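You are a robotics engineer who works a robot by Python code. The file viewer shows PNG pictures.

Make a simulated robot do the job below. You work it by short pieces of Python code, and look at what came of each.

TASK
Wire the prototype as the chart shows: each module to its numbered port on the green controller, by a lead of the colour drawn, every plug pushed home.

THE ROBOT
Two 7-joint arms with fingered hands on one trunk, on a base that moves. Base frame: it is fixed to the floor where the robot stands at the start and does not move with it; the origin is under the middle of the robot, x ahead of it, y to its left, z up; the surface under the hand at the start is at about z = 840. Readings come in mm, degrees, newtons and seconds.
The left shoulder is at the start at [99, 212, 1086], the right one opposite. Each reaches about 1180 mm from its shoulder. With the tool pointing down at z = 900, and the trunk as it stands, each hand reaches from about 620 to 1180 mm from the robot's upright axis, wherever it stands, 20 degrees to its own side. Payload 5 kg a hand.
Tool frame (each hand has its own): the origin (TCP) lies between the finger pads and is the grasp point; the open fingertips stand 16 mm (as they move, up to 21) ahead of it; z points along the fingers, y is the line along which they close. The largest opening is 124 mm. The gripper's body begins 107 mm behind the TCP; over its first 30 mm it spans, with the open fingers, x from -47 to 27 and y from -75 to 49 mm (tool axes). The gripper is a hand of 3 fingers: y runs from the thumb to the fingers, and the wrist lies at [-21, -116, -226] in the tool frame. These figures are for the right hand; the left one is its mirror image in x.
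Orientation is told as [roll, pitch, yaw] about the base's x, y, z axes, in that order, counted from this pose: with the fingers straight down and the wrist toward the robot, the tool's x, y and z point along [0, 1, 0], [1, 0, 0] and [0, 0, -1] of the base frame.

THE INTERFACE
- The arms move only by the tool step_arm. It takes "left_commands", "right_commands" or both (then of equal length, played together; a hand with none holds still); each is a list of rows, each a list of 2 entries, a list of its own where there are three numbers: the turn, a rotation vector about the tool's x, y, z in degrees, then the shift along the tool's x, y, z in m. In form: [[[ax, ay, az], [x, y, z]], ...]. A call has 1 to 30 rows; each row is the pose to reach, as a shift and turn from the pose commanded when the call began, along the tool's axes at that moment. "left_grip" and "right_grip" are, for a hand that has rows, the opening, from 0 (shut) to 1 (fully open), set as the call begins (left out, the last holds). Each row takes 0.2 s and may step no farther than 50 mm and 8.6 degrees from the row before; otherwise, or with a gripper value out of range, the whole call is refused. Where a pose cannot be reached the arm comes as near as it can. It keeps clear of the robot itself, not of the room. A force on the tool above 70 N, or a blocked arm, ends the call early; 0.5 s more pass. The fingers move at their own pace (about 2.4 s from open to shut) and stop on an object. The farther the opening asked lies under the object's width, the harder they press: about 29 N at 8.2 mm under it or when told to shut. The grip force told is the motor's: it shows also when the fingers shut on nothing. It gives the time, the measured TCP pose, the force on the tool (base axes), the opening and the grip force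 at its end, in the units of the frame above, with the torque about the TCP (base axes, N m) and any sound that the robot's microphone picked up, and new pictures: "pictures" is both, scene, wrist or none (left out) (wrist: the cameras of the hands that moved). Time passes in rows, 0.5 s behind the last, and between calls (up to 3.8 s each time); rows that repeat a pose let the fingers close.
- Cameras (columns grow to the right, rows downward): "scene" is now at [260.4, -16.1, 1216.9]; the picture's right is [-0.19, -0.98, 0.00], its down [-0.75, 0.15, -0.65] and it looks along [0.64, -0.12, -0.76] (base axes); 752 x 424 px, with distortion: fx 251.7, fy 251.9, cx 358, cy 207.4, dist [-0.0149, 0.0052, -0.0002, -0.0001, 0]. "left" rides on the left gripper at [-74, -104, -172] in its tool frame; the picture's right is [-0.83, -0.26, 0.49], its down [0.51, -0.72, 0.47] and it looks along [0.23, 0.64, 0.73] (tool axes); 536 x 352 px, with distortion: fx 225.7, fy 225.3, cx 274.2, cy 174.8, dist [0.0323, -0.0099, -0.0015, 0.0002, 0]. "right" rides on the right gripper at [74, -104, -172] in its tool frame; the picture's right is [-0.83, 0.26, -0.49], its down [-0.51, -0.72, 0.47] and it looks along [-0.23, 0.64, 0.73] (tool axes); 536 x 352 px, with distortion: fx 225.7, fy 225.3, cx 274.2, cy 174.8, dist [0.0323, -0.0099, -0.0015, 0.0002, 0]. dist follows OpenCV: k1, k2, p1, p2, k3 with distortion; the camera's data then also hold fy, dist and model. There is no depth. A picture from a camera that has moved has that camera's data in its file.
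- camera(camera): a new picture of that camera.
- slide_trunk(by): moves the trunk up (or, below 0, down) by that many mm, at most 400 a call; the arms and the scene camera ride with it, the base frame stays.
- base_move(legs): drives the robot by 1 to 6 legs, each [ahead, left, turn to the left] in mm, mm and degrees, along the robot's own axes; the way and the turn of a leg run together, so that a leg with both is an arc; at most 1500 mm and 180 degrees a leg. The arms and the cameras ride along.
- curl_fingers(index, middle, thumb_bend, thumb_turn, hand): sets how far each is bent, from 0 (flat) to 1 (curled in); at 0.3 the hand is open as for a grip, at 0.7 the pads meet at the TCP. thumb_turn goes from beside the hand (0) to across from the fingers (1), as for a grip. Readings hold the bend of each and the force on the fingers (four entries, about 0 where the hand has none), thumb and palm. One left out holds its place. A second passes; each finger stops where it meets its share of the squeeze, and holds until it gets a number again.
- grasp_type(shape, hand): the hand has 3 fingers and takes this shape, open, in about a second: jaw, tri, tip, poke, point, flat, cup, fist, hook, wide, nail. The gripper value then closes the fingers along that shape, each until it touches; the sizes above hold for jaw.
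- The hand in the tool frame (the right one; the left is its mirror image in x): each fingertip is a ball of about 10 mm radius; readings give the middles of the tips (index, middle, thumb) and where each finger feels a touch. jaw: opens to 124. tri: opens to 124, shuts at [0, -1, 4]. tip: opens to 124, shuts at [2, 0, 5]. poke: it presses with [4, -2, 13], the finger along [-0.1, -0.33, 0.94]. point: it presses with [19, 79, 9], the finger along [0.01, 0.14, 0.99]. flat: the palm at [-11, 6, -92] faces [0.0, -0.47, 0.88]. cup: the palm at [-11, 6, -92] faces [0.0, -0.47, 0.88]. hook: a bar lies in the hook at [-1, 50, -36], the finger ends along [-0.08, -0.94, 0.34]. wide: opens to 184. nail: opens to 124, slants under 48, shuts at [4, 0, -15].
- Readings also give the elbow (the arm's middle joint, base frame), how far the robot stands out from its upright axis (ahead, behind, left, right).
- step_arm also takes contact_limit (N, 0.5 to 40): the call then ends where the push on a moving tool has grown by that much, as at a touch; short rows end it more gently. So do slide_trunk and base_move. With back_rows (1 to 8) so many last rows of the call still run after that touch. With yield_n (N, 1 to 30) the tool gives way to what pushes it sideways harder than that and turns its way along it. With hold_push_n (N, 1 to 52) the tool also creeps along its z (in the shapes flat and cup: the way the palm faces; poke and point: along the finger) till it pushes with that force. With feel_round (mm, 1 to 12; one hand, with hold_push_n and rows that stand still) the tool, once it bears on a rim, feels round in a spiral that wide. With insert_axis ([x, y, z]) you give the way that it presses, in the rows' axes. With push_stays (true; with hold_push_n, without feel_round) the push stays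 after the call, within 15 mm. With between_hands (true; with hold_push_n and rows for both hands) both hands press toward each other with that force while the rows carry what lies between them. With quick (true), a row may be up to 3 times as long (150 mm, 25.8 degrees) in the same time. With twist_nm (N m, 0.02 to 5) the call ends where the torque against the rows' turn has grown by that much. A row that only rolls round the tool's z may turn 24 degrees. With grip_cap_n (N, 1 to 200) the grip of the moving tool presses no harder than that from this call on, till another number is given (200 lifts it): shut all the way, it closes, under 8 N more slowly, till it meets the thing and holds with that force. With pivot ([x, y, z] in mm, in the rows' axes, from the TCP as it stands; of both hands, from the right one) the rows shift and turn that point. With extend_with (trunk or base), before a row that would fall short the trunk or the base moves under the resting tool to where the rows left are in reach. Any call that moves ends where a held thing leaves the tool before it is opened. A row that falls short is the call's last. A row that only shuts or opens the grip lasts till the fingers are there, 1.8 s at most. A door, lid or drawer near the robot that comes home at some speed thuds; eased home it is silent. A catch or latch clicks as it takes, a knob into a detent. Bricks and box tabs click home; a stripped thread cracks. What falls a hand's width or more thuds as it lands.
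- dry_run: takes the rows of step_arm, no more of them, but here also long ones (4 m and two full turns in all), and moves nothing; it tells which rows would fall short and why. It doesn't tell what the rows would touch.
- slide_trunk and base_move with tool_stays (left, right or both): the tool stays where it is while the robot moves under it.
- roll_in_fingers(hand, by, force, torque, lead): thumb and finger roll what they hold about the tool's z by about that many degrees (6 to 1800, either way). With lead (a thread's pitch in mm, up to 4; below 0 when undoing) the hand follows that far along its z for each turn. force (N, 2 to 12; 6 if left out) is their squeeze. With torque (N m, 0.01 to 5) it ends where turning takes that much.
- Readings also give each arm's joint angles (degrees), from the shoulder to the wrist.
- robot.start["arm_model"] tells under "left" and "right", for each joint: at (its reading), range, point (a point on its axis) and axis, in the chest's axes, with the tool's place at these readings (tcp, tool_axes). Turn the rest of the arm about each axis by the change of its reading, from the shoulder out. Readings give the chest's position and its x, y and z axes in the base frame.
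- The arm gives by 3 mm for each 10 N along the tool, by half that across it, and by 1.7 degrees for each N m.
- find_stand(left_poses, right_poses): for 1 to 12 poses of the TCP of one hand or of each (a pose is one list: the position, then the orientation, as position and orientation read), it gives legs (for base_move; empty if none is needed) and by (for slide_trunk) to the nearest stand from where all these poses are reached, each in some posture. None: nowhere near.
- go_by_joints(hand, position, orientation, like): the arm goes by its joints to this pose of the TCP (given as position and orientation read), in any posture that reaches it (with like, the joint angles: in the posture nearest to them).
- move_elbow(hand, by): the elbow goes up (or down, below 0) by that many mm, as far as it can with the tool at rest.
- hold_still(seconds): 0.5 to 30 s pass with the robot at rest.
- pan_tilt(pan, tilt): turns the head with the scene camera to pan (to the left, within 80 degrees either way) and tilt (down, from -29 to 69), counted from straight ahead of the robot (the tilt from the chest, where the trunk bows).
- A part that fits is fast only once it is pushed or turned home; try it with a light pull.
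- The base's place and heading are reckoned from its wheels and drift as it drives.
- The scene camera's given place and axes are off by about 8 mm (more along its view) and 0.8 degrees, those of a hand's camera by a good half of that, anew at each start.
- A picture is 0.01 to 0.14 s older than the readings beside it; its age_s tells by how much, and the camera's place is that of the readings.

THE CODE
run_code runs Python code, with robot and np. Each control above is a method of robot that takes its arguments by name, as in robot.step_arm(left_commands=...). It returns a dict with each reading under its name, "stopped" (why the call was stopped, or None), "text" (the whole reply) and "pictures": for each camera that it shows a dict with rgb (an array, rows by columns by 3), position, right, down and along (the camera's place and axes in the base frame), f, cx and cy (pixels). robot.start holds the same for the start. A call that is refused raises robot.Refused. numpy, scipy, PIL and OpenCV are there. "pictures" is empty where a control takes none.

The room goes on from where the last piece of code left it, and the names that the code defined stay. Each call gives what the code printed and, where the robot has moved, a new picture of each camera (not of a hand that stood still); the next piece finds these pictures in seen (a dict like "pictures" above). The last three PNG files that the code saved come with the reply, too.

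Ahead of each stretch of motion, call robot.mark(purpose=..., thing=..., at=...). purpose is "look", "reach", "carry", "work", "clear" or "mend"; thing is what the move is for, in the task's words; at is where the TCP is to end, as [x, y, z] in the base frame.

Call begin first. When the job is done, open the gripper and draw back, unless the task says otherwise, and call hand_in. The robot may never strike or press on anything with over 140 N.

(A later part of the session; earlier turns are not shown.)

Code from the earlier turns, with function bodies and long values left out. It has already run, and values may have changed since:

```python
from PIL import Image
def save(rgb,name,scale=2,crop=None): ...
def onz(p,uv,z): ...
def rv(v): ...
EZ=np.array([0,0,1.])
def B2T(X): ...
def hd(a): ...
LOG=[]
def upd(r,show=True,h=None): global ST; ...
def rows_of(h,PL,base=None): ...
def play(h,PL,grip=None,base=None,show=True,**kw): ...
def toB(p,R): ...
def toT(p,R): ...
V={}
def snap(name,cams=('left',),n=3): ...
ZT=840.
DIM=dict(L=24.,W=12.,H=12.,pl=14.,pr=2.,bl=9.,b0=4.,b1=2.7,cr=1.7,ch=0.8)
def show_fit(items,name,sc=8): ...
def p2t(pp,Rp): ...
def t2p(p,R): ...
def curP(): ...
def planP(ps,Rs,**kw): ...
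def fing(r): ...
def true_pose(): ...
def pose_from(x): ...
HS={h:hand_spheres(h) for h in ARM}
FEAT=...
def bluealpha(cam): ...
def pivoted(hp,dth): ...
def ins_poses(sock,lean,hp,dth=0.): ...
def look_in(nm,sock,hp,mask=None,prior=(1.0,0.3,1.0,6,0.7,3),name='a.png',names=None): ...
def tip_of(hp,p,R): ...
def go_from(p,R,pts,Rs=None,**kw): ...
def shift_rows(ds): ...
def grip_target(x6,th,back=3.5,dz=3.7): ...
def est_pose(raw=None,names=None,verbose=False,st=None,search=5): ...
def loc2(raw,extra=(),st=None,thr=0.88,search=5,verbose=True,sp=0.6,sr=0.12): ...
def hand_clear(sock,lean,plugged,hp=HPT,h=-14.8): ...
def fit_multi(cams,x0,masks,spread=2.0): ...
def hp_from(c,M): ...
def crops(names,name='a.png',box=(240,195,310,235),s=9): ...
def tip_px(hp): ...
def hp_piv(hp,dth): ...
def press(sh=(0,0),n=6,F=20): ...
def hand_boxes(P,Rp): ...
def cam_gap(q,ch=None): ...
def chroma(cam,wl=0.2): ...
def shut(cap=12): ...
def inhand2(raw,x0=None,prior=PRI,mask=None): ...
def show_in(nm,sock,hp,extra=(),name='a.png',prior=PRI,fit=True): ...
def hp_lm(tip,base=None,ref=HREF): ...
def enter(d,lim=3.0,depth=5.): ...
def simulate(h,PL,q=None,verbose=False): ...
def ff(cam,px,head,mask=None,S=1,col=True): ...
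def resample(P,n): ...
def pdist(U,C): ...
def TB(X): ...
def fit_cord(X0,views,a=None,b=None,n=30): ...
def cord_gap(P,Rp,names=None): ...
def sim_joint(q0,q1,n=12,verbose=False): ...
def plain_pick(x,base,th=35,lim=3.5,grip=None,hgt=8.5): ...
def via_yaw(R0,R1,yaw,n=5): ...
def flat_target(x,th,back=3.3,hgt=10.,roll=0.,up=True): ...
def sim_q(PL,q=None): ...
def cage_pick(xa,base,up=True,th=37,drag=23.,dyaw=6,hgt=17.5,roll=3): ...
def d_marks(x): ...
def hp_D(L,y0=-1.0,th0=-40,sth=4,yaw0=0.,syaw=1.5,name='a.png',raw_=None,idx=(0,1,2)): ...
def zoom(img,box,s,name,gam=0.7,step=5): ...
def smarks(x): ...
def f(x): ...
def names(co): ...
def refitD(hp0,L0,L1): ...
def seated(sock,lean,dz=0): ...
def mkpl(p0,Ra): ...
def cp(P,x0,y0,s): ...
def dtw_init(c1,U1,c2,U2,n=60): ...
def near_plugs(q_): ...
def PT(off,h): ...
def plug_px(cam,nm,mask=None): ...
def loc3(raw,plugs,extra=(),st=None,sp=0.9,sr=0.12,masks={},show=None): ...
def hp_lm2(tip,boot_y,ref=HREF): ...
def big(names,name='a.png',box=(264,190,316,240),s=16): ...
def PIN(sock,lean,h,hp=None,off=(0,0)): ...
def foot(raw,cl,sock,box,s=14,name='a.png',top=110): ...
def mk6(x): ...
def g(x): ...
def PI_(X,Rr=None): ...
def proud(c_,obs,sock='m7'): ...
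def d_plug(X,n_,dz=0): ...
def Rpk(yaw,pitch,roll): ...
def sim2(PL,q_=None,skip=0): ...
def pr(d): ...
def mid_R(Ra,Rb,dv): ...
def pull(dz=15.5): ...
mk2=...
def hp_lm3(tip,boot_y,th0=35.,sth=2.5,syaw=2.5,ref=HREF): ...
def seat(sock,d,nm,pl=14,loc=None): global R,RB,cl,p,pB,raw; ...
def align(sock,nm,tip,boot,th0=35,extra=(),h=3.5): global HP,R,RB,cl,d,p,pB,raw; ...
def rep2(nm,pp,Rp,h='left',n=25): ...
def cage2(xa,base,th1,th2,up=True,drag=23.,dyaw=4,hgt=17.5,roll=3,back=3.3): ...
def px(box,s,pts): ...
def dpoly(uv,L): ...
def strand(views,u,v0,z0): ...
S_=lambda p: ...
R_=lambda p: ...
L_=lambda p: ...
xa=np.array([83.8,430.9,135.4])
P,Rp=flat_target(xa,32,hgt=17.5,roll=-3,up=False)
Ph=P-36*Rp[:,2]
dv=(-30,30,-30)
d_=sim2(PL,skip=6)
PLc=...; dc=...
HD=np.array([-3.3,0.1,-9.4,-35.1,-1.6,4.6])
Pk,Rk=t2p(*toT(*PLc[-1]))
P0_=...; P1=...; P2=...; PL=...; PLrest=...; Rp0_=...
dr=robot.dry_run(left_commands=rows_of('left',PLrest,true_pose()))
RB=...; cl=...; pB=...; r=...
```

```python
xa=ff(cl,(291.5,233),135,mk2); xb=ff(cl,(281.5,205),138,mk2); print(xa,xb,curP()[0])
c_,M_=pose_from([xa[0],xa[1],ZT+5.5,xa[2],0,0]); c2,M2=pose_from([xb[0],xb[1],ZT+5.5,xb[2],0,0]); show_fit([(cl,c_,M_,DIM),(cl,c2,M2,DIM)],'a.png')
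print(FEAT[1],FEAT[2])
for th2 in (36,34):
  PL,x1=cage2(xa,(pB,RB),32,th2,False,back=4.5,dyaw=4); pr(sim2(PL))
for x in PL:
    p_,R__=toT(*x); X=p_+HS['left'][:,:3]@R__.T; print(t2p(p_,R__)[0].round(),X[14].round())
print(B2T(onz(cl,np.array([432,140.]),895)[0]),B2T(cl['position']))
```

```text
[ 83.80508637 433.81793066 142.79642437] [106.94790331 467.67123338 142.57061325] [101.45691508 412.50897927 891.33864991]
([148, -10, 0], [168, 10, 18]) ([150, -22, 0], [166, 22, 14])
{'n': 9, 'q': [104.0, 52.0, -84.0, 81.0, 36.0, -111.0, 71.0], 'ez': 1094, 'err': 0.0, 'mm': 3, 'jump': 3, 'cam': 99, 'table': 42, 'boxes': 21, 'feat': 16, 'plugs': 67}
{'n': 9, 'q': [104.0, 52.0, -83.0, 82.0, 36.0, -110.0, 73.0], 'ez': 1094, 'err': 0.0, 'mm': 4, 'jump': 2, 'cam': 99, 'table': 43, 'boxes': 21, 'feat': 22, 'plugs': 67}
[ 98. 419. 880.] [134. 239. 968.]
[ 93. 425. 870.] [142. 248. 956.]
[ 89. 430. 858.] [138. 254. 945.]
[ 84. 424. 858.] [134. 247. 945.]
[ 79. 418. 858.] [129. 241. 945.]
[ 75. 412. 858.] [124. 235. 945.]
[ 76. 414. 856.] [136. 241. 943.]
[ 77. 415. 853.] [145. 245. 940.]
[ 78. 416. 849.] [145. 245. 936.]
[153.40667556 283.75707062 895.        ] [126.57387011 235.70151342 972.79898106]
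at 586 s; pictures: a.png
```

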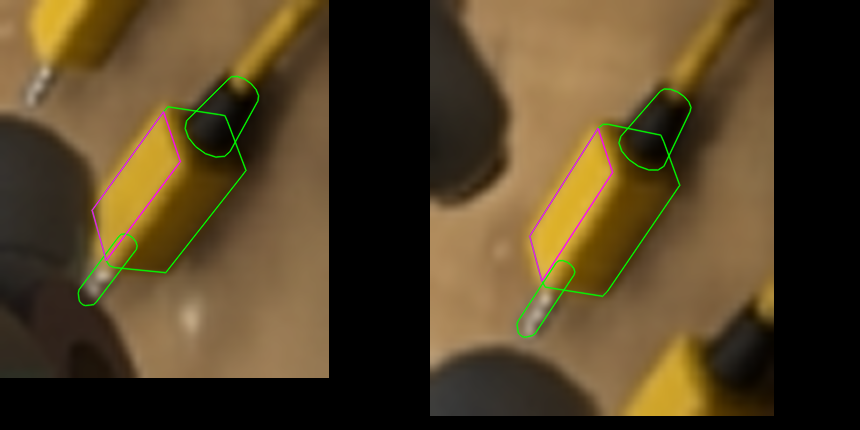

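```python
xa=np.array([83.8,433.2,139.5])
PL,x1=cage2(xa,(pB,RB),32,34.5,False,back=4.5,dyaw=3); pr(sim2(PL))
dr=robot.dry_run(left_commands=rows_of('left',PL,(pB,RB))); print(dr['text'][:200])
if dr['text'].startswith('every row'):
    r=play('left',PL,18/124,base=(pB,RB),contact_limit=4); fing(r)
    raw=snap('a2',('left','scene'),4); big(['a2'],'a.png',box=(230,170,310,245),s=10)
    save(V['a2_scene']['rgb'],'b.png',10,(70,160,150,225))
```

```text
{'n': 9, 'q': [104.0, 54.0, -84.0, 85.0, 35.0, -108.0, 70.0], 'ez': 1097, 'err': 0.0, 'mm': 6, 'jump': 2, 'cam': 99, 'table': 43, 'boxes': 22, 'feat': 23, 'plugs': 65}
every row is in reach
left fingertips at the last pose, as now bent (base frame): [[1016.0, 154.0, 847.0], [999.0, 130.0, 890.0], [981.0, 129.0, 847.0]]
left t 589.6 p [990.8, 150.3, 841.9] o [34.6, -3.9, 35.7] F [0.3, -0.3, 1.7] w 18.3 g 0.1 q [103.4, 53.2, -83.2, 84.8, 34.9, -108.2, 70.3] elb [642.8, 297.5, 1098.5]
STOPPED: stopped in row 9 (left hand): the force on the tool changed by as much as was asked; the commanded pose now lies on the row's line, as far along as the tool got
  | left joints allow a turn about the tool's z of: [160.0, -70.0] | stopped in row 9 (left hand): the force on the tool changed by as much as was asked; the commanded pose now lies on the row's line, as far along as the tool got
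   tips [[-4.7, 19.2, -14.2], [13.1, -2.8, -56.7], [-2.1, -20.2, -15.8]] ff [0.3, 0.0, 0.0, 0.1, 1.4, 0.0] T [-0.04, 0.01, -0.03] {'left_touch': [None, None, [-10.6, -12.7, -5.8]]}
at 590 s; pictures: scene, left, a.png, b.png
```

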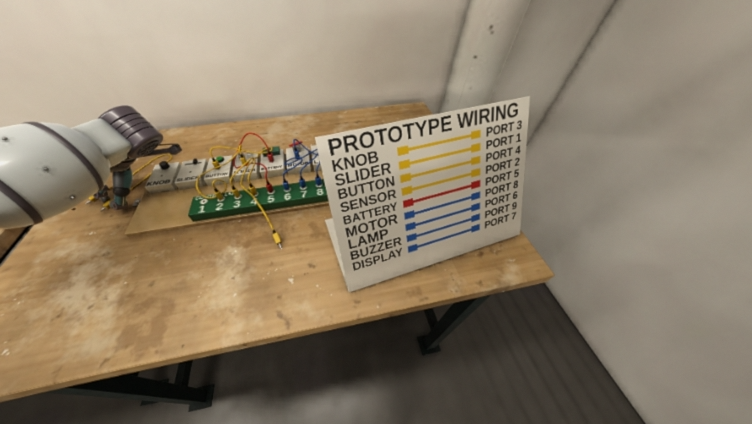

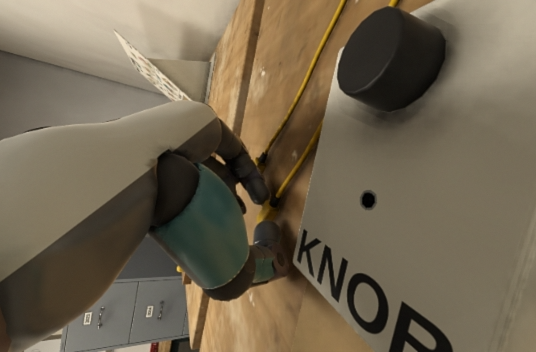

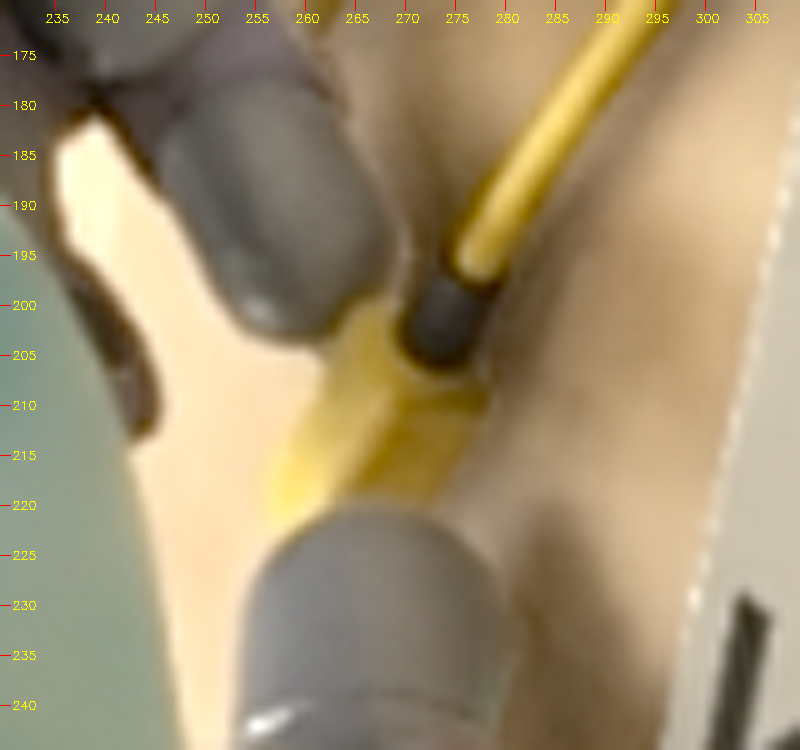

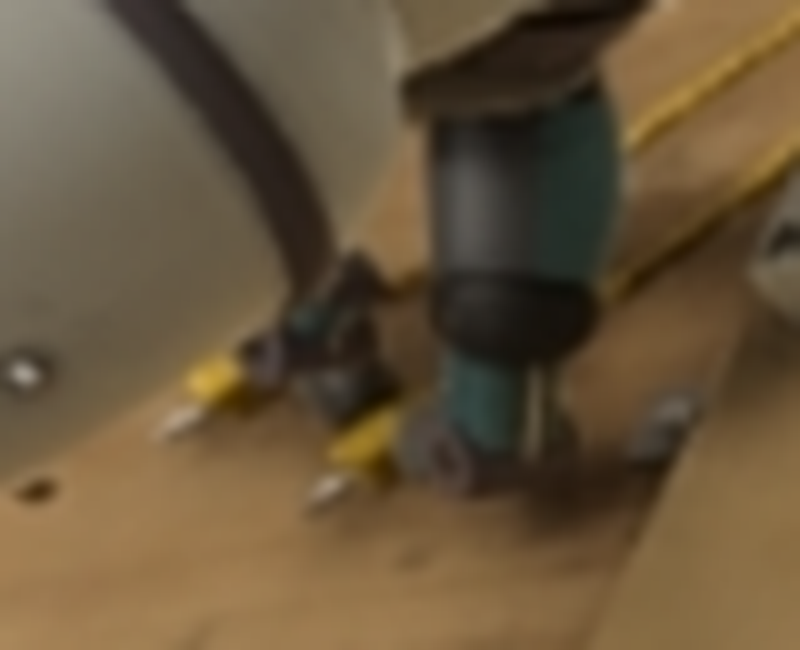

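```python
pB,RB,cl=loc2(raw)
h=hp_D([(276.8,195.8),(269.0,208.6),(277.8,209.6),(257,218)],y0=1.5,th0=-34.5,sth=1,syaw=5,idx=(0,1,2,4))
xf=ff(cl,(267,210),142,mk2); print(xf,curP()[0]); P0_,Rp0_=curP(); print(((np.r_[xf[:2],846.5]-t2p(*toT(pB,RB))[0])@np.c_[hd(xf[2]),hd(xf[2]+90),EZ]).round(1))
c_,M_=pose_from([xf[0],xf[1],ZT+5.5,xf[2],0,0]); show_fit([(cl,c_,M_,DIM)],'b.png')
```

```text
n [-0.8  -1.16  0.39  0.04 -0.04 -0.01] {'m1': [0.5, 0.6]}
D [ -4.1   1.7  -8.2 -35.1   6.1   5.5] res [-0.1  0.6 -2.3 -0.3  3.5 -0.1 -1.1  0.1  0.4 -0.6  1.2  0.6] along 3.9 up -5.8 tip [18.2 -1.3  7.5]
[ 73.55882915 419.13823692 147.01307862] [ 75.34270344 412.65535919 853.477835  ]
[ 5.  -4.6 -6.9]
at 590 s; pictures: a.png, b.png
```

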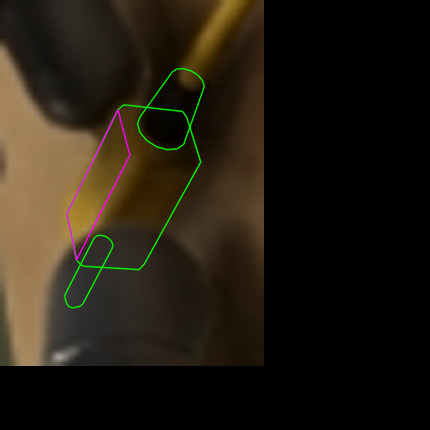

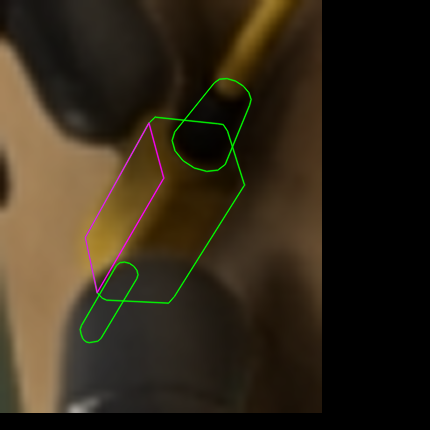

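```python
r=shut(14)
raw=snap('a3',('left','scene'),4); big(['a3'],'a.png',box=(240,180,300,235),s=14)
save(V['a3_scene']['rgb'],'b.png',10,(70,160,150,225))
```

```text
left t 590.5 p [991.4, 152.5, 841.4] o [34.6, -3.9, 35.8] F [0.6, 1.0, 2.3] w 9.1 g 13.7 q [103.4, 53.4, -83.2, 84.9, 34.8, -108.2, 70.3] elb [642.6, 297.6, 1100.8]
  | left joints allow a turn about the tool's z of: [160.0, -70.0]
   tips [[-5.8, 13.2, -14.2], [12.8, -4.3, -58.3], [-3.4, -16.1, -16.8]] ff [4.4, 0.0, 0.1, 0.0, 2.0, 0.0] T [-0.07, -0.03, 0.04] {'left_touch': [[-8.6, 6.3, -9.1], None, [-3.2, -6.9, -15.3]]}
at 591 s; pictures: scene, left, a.png, b.png
```

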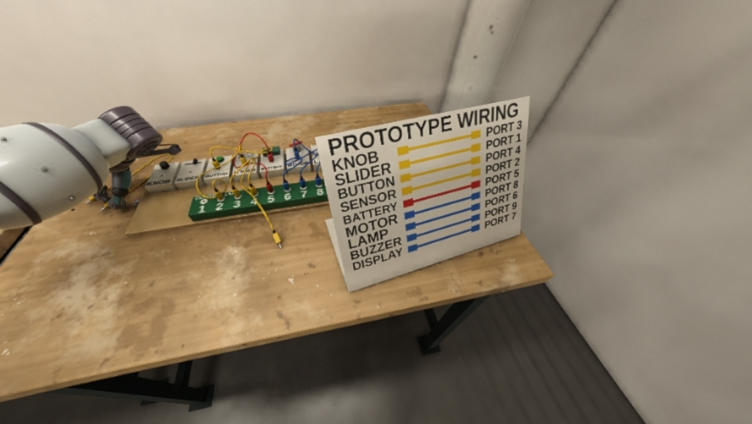

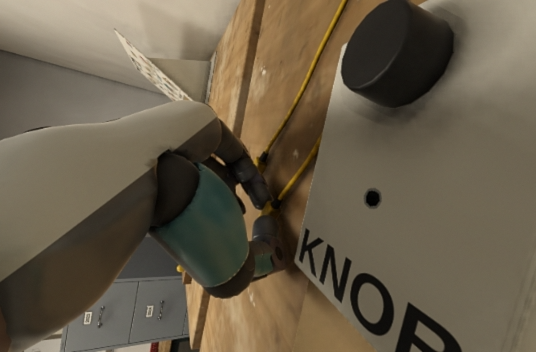

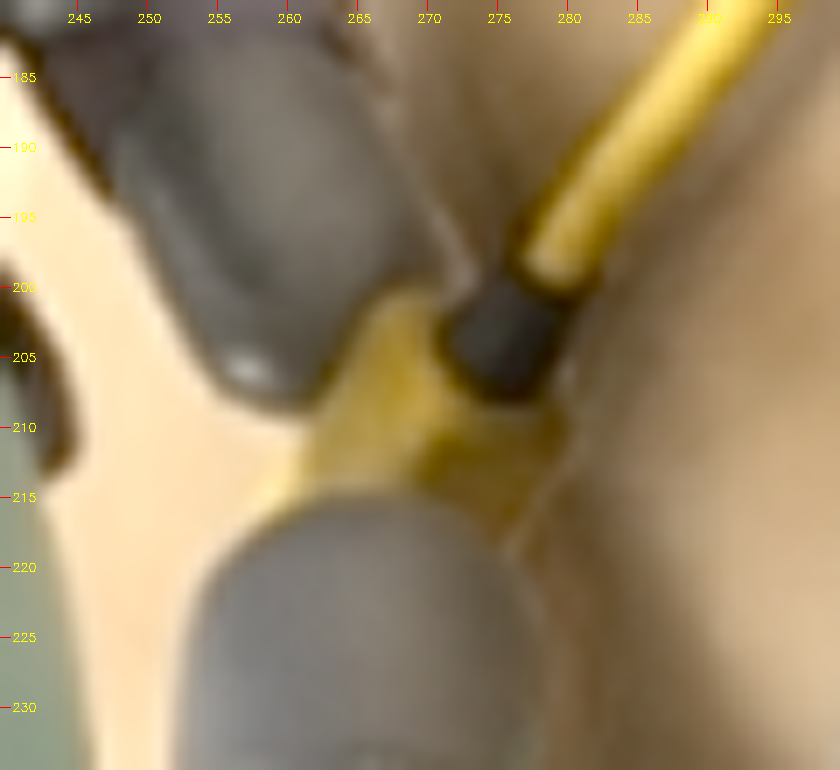

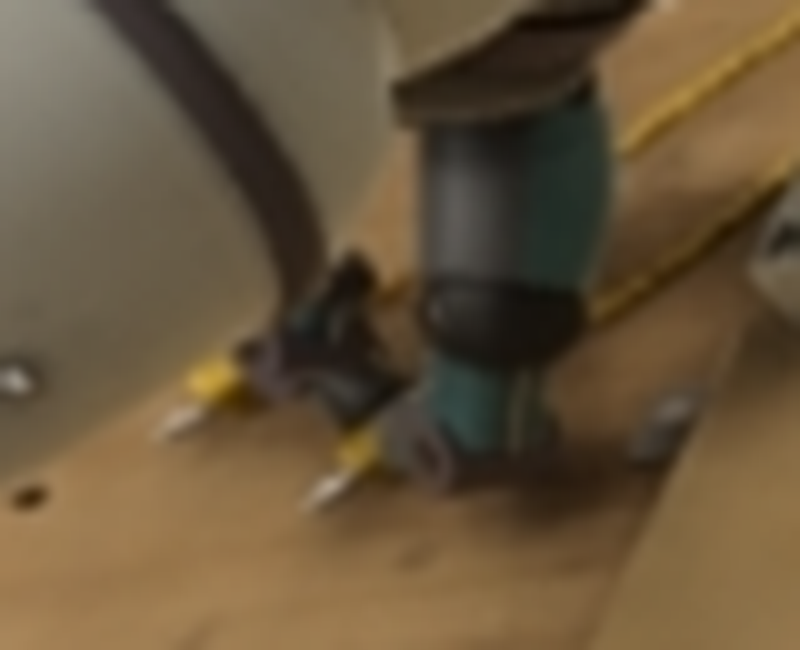

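```python
r=shut(15)
raw=snap('a4',('left','scene'),5); big(['a4'],'a.png',box=(240,180,300,235),s=14)
i=94
print(LOG[94]['left_touch'],LOG[95].get('left_touch'),LOG[96].get('left_touch'),LOG[95]['left_gripper_width'],LOG[96]['left_gripper_width'])
```

```text
left t 591.5 p [991.3, 152.2, 841.1] o [34.6, -3.9, 35.7] F [-0.8, -0.8, 3.0] w 7.5 g 14.8 q [103.4, 53.4, -83.2, 84.9, 34.8, -108.2, 70.3] elb [643.7, 296.7, 1099.5]
  | left joints allow a turn about the tool's z of: [160.0, -70.0]
   tips [[-6.1, 11.7, -15.8], [12.7, -4.0, -70.3], [-3.5, -15.1, -16.6]] ff [12.9, 0.0, 0.0, 0.1, 9.9, 0.0] T [0.0, -0.05, 0.01] {'left_touch': [[-5.5, 4.6, -10.5], None, [-2.0, -7.2, -13.4]]}
[[-7.9, 6.1, -11.0], None, [-2.9, -6.3, -16.3]] [[-4.5, 5.9, -14.1], None, [-4.0, -5.4, -16.7]] [[-4.6, 5.6, -14.6], None, [-3.3, -6.2, -15.6]] 6.1 6.1
at 592 s; pictures: scene, a.png
```

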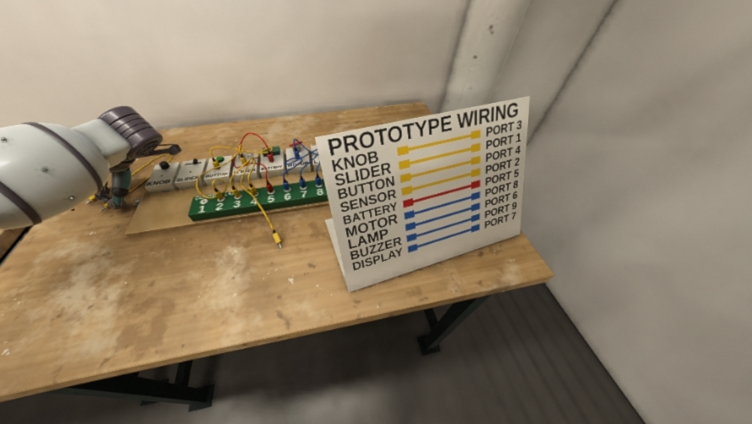

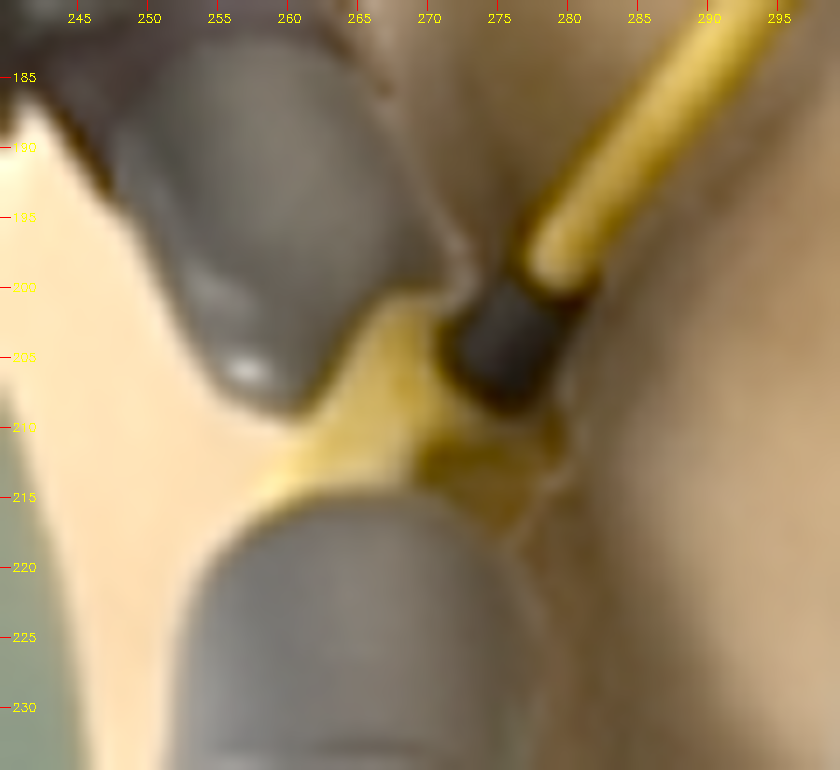

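```python
HP=hp_D([(279.6,197.8),(270.3,210.7),(280,211.3)],y0=-1.0,th0=-35,sth=2,syaw=3)
LEAN=80
P0_,Rp0_=curP(); Pf,Rf=PIN('p1',LEAN,26,HP)
Ppause=np.array([-232,198,1280.])
for dv in ([0,0,0],[0,-20,0],[0,20,0],[20,0,0],[-20,0,0],[0,0,-20]):
    PL=planP([P0_,P0_+[3,3,150],np.array([85,420,1250]),np.array([40,390,1340]),np.array([-150,250,1330]),Ppause],[Rp0_,Rp0_,mid_R(Rp0_,Rf,dv),Rf],ts=[0,0.05,0.45,1],step=44,astep=8.3)
    d_=sim2(PL,skip=3); print(dv,end=' '); pr(d_)
print([t2p(*toT(*x))[0].round().tolist() for x in PL])
PLd=planP([Ppause,Ppause+[0,0,-110],np.array([-165,190,1090]),np.array([-70,175,1050]),Pf+[-8,3,70],Pf],[Rf,Rf],step=34); dd=sim2(PLd,d_['q']); pr(dd)
```

```text
D [ -5.8  -1.  -11.7 -32.5   0.1   1.2] res [-0.8  0.8 -1.1 -0.6  1.9 -0.2  0.   1.3  0.  -0.5] along 0.6 up -4.3 tip [17.3 -1.   3. ]
[0, 0, 0] {'n': 21, 'q': [107.0, 106.0, -52.0, 128.0, 145.0, -51.0, 31.0], 'ez': 1235, 'err': 0.0, 'mm': 3, 'jump': 8, 'cam': 99}
[0, -20, 0] {'n': 21, 'q': [113.0, 105.0, -57.0, 128.0, 142.0, -52.0, 33.0], 'ez': 1221, 'err': 0.0, 'mm': 3, 'jump': 8, 'cam': 99}
[0, 20, 0] {'n': 21, 'q': [115.0, 105.0, -58.0, 128.0, 142.0, -53.0, 33.0], 'ez': 1217, 'err': 0.0, 'mm': 0, 'jump': 9, 'cam': 99}
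[20, 0, 0] {'n': 22, 'q': [110.0, 105.0, -55.0, 128.0, 143.0, -52.0, 32.0], 'ez': 1227, 'err': 0.0, 'mm': 3, 'jump': 9, 'cam': 99}
[-20, 0, 0] {'n': 22, 'q': [103.0, 107.0, -49.0, 128.0, 146.0, -50.0, 29.0], 'ez': 1244, 'err': 0.0, 'mm': 3, 'jump': 7, 'cam': 99}
[0, 0, -20] {'n': 21, 'q': [107.0, 106.0, -52.0, 128.0, 144.0, -51.0, 31.0], 'ez': 1234, 'err': 0.0, 'mm': 3, 'jump': 8, 'cam': 99}
[[75.0, 415.0, 875.0], [76.0, 415.0, 919.0], [77.0, 416.0, 963.0], [78.0, 417.0, 1007.0], [79.0, 418.0, 1050.0], [80.0, 418.0, 1094.0], [81.0, 419.0, 1138.0], [81.0, 418.0, 1182.0], [79.0, 417.0, 1220.0], [75.0, 414.0, 1253.0], [68.0, 409.0, 1282.0], [47.0, 394.0, 1314.0], [14.0, 370.0, 1330.0], [-22.0, 345.0, 1335.0], [-57.0, 319.0, 1335.0], [-92.0, 293.0, 1331.0], [-127.0, 268.0, 1324.0], [-162.0, 244.0, 1313.0], [-197.0, 221.0, 1299.0], [-220.0, 205.0, 1287.0], [-232.0, 198.0, 1280.0]]
{'n': 15, 'q': [91.0, 76.0, -76.0, 105.0, 139.0, -29.0, 1.0], 'ez': 1122, 'err': 0.0, 'mm': 12, 'jump': 4, 'cam': 99, 'table': 105, 'boxes': 43, 'feat': 100, 'plugs': 28}
at 592 s; pictures: a.png
```

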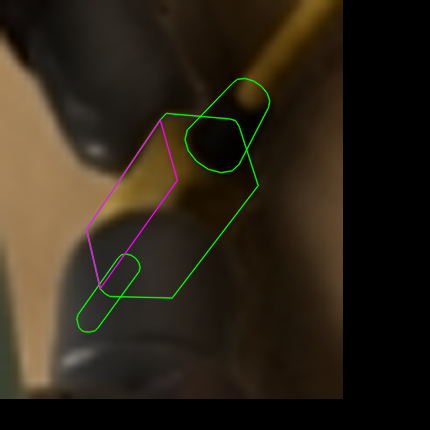

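```python
PL=planP([P0_,P0_+[3,3,150],np.array([85,420,1250]),np.array([40,390,1340]),np.array([-150,250,1330]),Ppause],[Rp0_,rv([0,0,-2])@Rp0_,mid_R(Rp0_,Rf,[-8,-8,-8]),Rf],ts=[0,0.04,0.45,1],step=40,astep=8.3)
pr(sim2(PL,skip=3))
dr=robot.dry_run(left_commands=rows_of('left',PL,true_pose())); print(dr['text'][:300])
if dr['text'].startswith('every row'):
    robot.mark(purpose='carry',thing='yellow lead to port 1',at=[float(v) for v in toB(*p2t(Pf,Rf))[0]])
    r=play('left',PL,base=true_pose()); fing(r)
    raw=snap('a5',('left','scene','right'),3)
    big(['a5'],'a.png',box=(240,180,300,235),s=14)
    save(V['a5_scene']['rgb'],'b.png',3,(0,100,350,380))
```

```text
{'n': 23, 'q': [108.0, 106.0, -53.0, 128.0, 144.0, -51.0, 31.0], 'ez': 1231, 'err': 0.0, 'mm': 5, 'jump': 6, 'cam': 99}
every row is in reach
left fingertips at the last pose, as now bent (base frame): [[652.0, 21.0, 1280.0], [664.0, 79.0, 1294.0], [630.0, 36.0, 1279.0]]
left t 596.6 p [638.1, 17.9, 1267.8] o [-57.5, -0.2, -26.8] F [-0.5, 0.0, -0.8] w 5.1 g 6.3 q [107.6, 105.5, -52.3, 128.0, 144.1, -51.5, 31.1] elb [303.6, 520.0, 1231.8]
  | left joints allow a turn about the tool's z of: [30.0, -140.0]
   tips [[-6.0, 12.0, -14.0], [12.7, -3.1, -71.3], [-3.5, -15.1, -16.6]] ff [8.3, 0.0, 0.0, 0.1, 8.4, 0.0] T [0.02, 0.04, 0.0] {'left_touch': [[-5.0, 4.7, -14.5], None, [-2.9, -7.5, -14.0]]}
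at 597 s; pictures: scene, left, a.png, b.png
```

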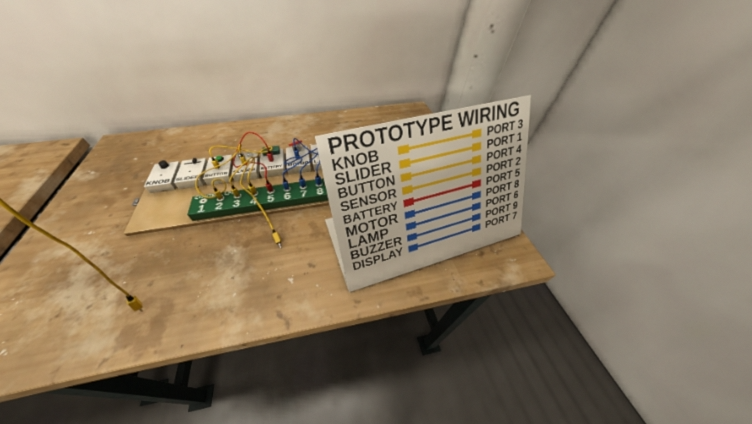

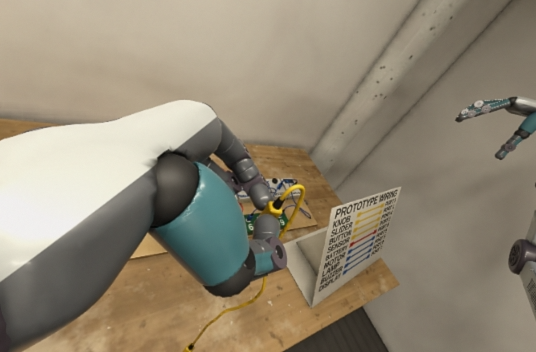

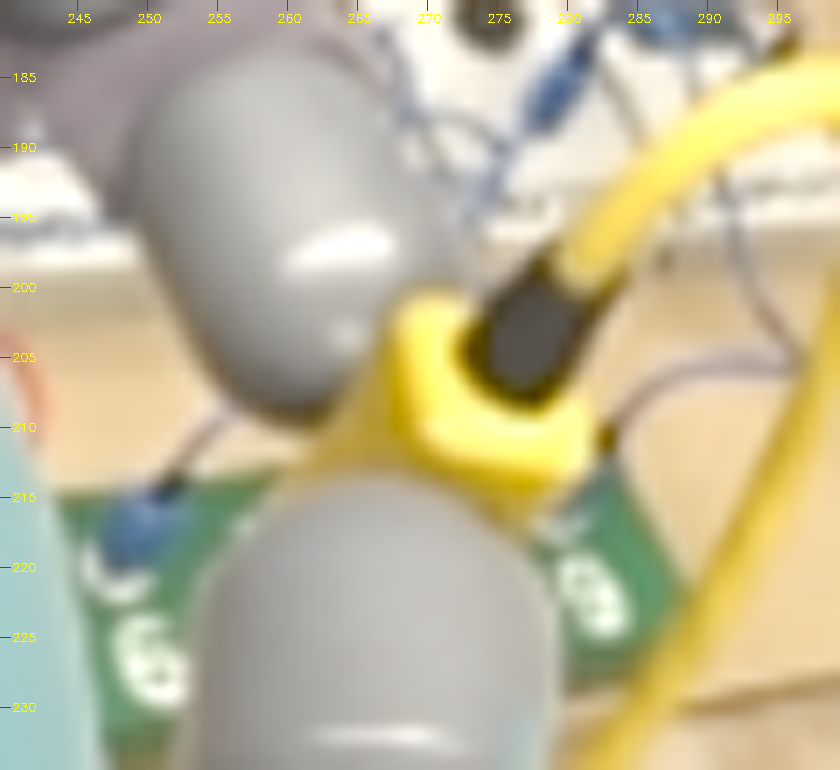

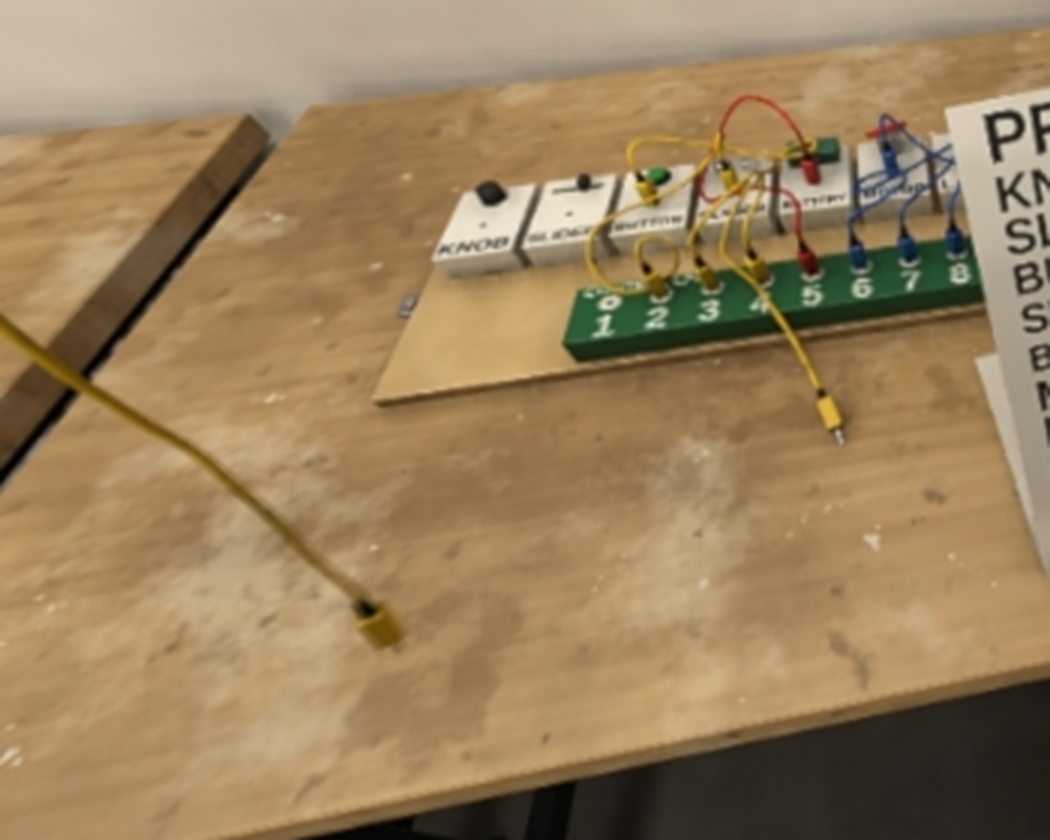

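```python
raw=snap('a6',('left','scene'),3)
big(['a6'],'b.png',box=(250,188,295,225),s=20)
save(V['a6_scene']['rgb'],'c.png',3,(0,100,350,380))
HP=hp_D([(281.2,197.8),(269.6,211.0),(281.3,212.2),(268.6,201.3)],y0=-1.0,th0=-36,sth=4,syaw=3,idx=(0,1,2,3))
```

```text
D [ -5.6  -1.1  -9.8 -31.7   1.7   6.7] res [-2.1  2.2  2.1 -1.3  0.4  0.2 -0.6 -1.3 -0.3  1.1  0.6  0.9] along 1.7 up -5.8 tip [17.7 -2.   4.6]
at 601 s; pictures: b.png, c.png, a.png
```

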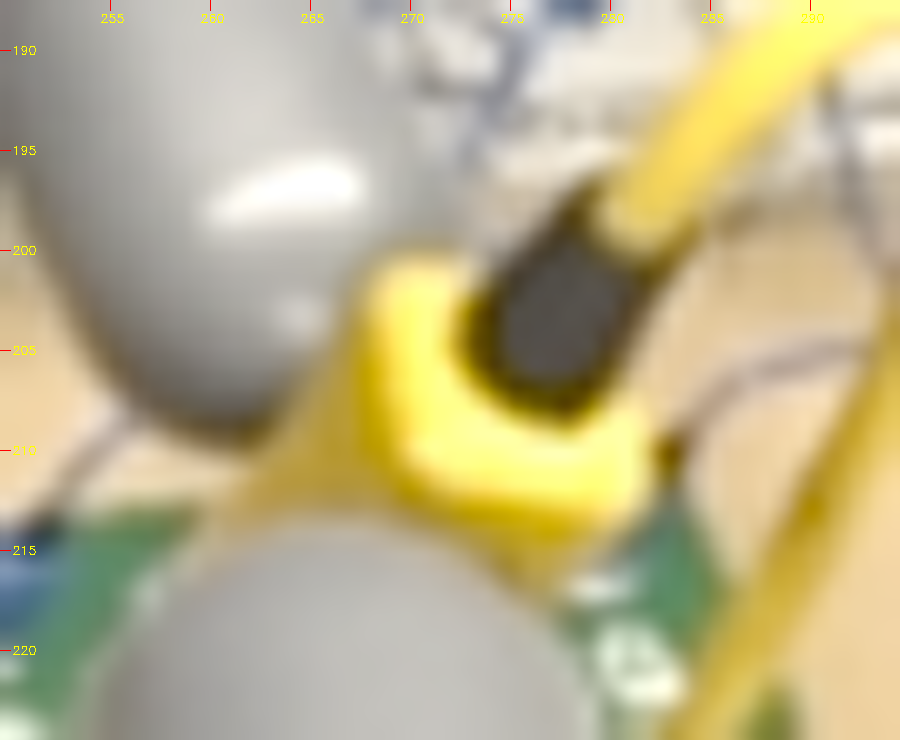

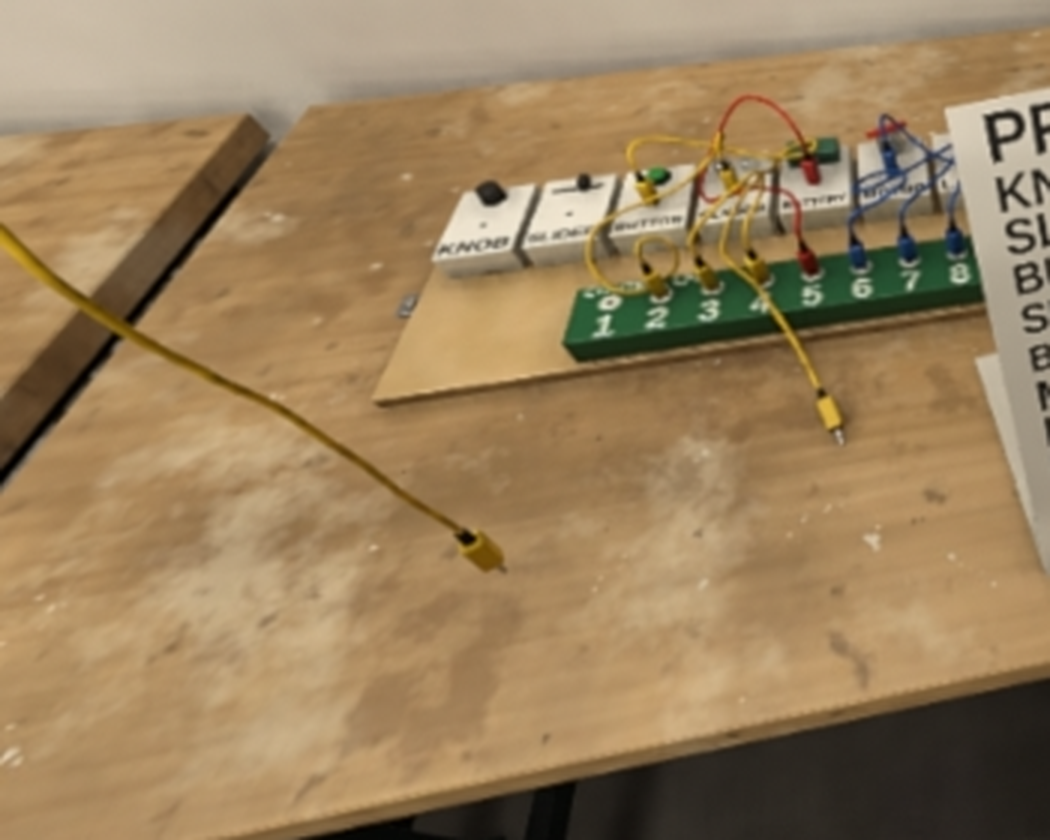

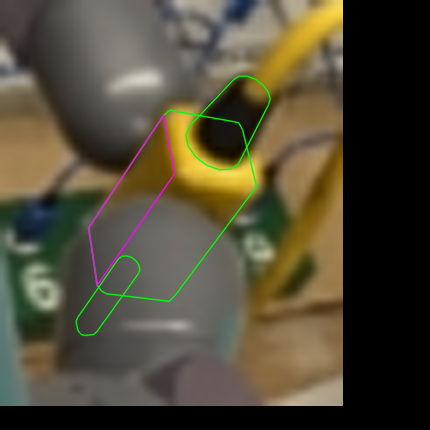

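```python
HP=np.array([-5.0,-0.8,-10.2,-34.,0.5,5.])
P0_,Rp0_=curP(); Pf,Rf=PIN('p1',LEAN,26,HP)
PL=planP([P0_,P0_+[0,3,-110],np.array([-168,196,1090]),np.array([-70,178,1050]),Pf+[-8,3,70],Pf],[Rp0_,Rf,Rf],ts=[0,0.5,1],step=34)
pr(sim2(PL))
dr=robot.dry_run(left_commands=rows_of('left',PL,true_pose())); print(dr['text'][:300])
if dr['text'].startswith('every row'):
    r=play('left',PL,0,base=true_pose(),grip_cap_n=16); fing(r)
    raw=snap('a7',('left','scene','right'),5)
    save(raw['rgb'],'a.png',6,(200,140,370,290))
    save(V['a7_scene']['rgb'],'b.png',5,(110,100,310,300))
    save(V['a7_right']['rgb'],'c.png',6,(0,120,170,270))
```

```text
{'n': 15, 'q': [90.0, 78.0, -74.0, 108.0, 131.0, -25.0, 9.0], 'ez': 1123, 'err': 0.0, 'mm': 12, 'jump': 4, 'cam': 99, 'table': 109, 'boxes': 44, 'feat': 102, 'plugs': 30}
every row is in reach
left fingertips at the last pose, as now bent (base frame): [[858.0, -80.0, 933.0], [867.0, -20.0, 950.0], [835.0, -66.0, 932.0]]
left t 604.4 p [843.5, -82.0, 918.5] o [-56.1, 0.0, -22.9] F [0.4, -0.2, -0.4] w 5.3 g 7.1 q [90.2, 77.6, -75.5, 107.5, 132.5, -25.0, 7.2] elb [502.3, 445.6, 1128.3]
  | left joints allow a turn about the tool's z of: [180.0, 0.0]
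   tips [[-6.0, 12.0, -14.0], [12.7, -3.1, -71.3], [-3.2, -15.0, -16.0]] ff [7.5, 0.1, 0.0, 0.1, 7.6, 0.0] T [-0.06, 0.01, 0.01] {'left_touch': [[-5.0, 5.4, -13.1], None, [-3.1, -5.4, -15.6]]}
at 604 s; pictures: scene, left, a.png, b.png, c.png
```

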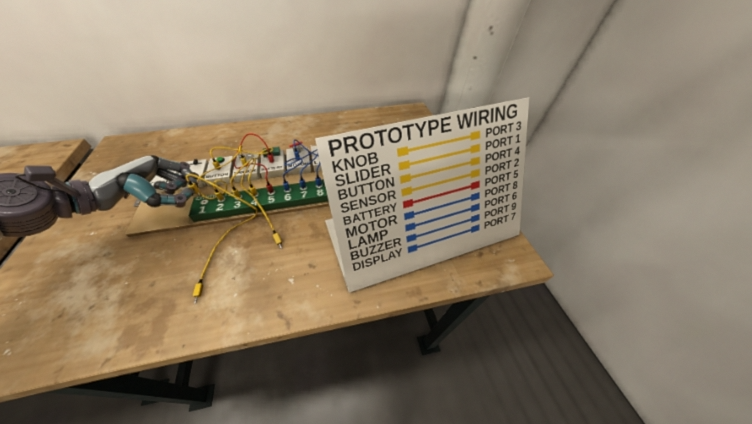

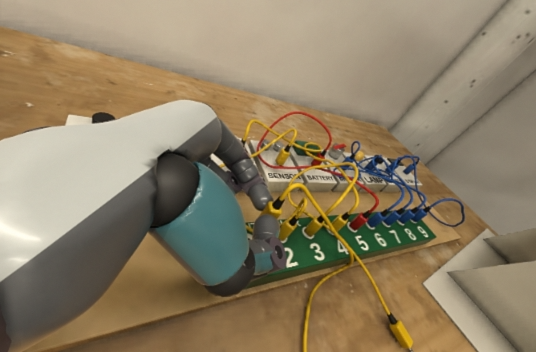

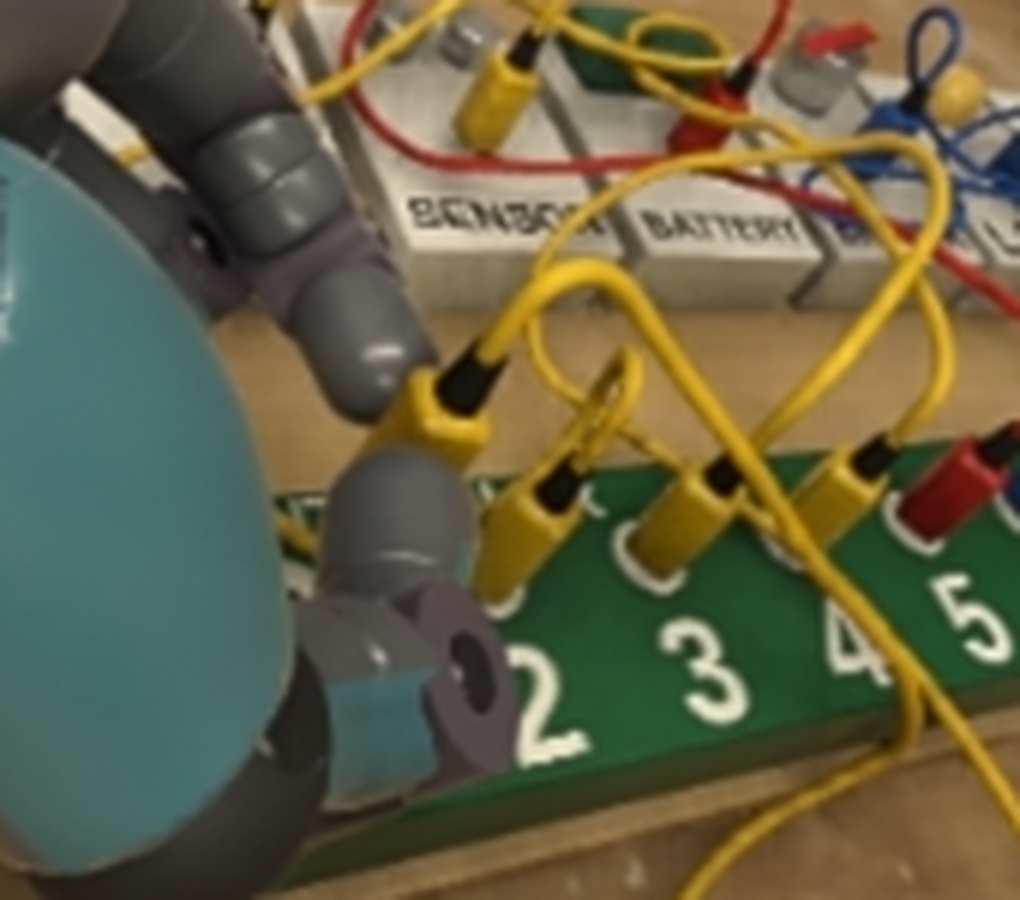

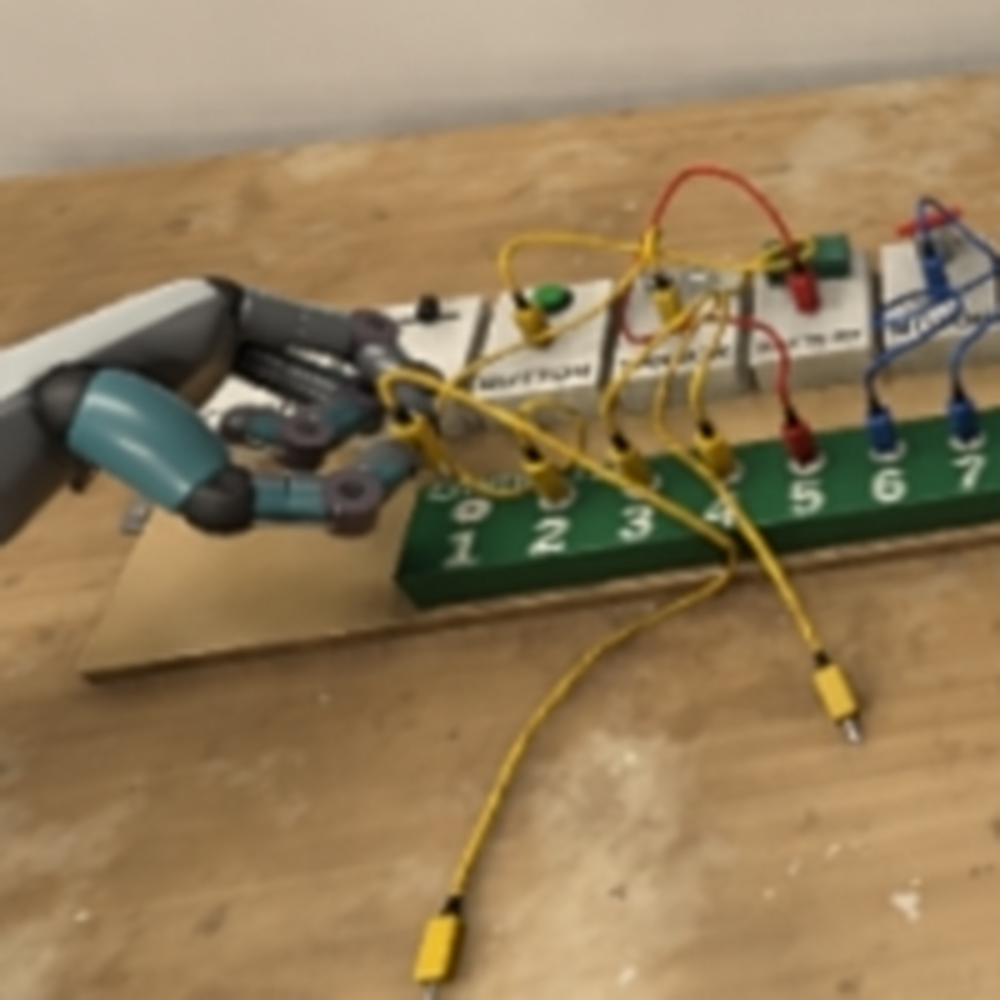

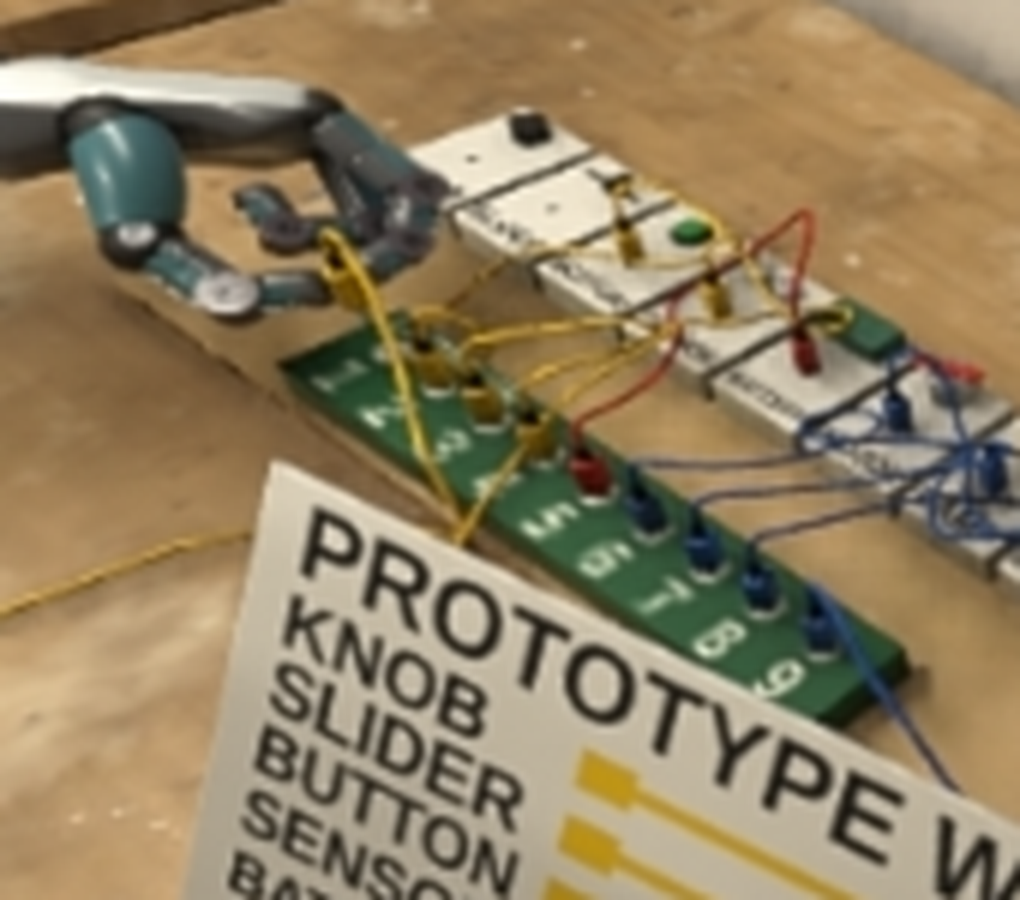

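```python
snap('a8',('left','scene','right'),10)
Image.fromarray(zoom(V['a8_scene'],(180,172,225,212),22,None)).save('a.png')
Image.fromarray(zoom(V['a8_right'],(42,152,87,192),22,None)).save('b.png')
big(['a8'],'c.png',box=(250,188,295,225),s=20)
```

```text
at 604 s; pictures: a.png, b.png, c.png
```

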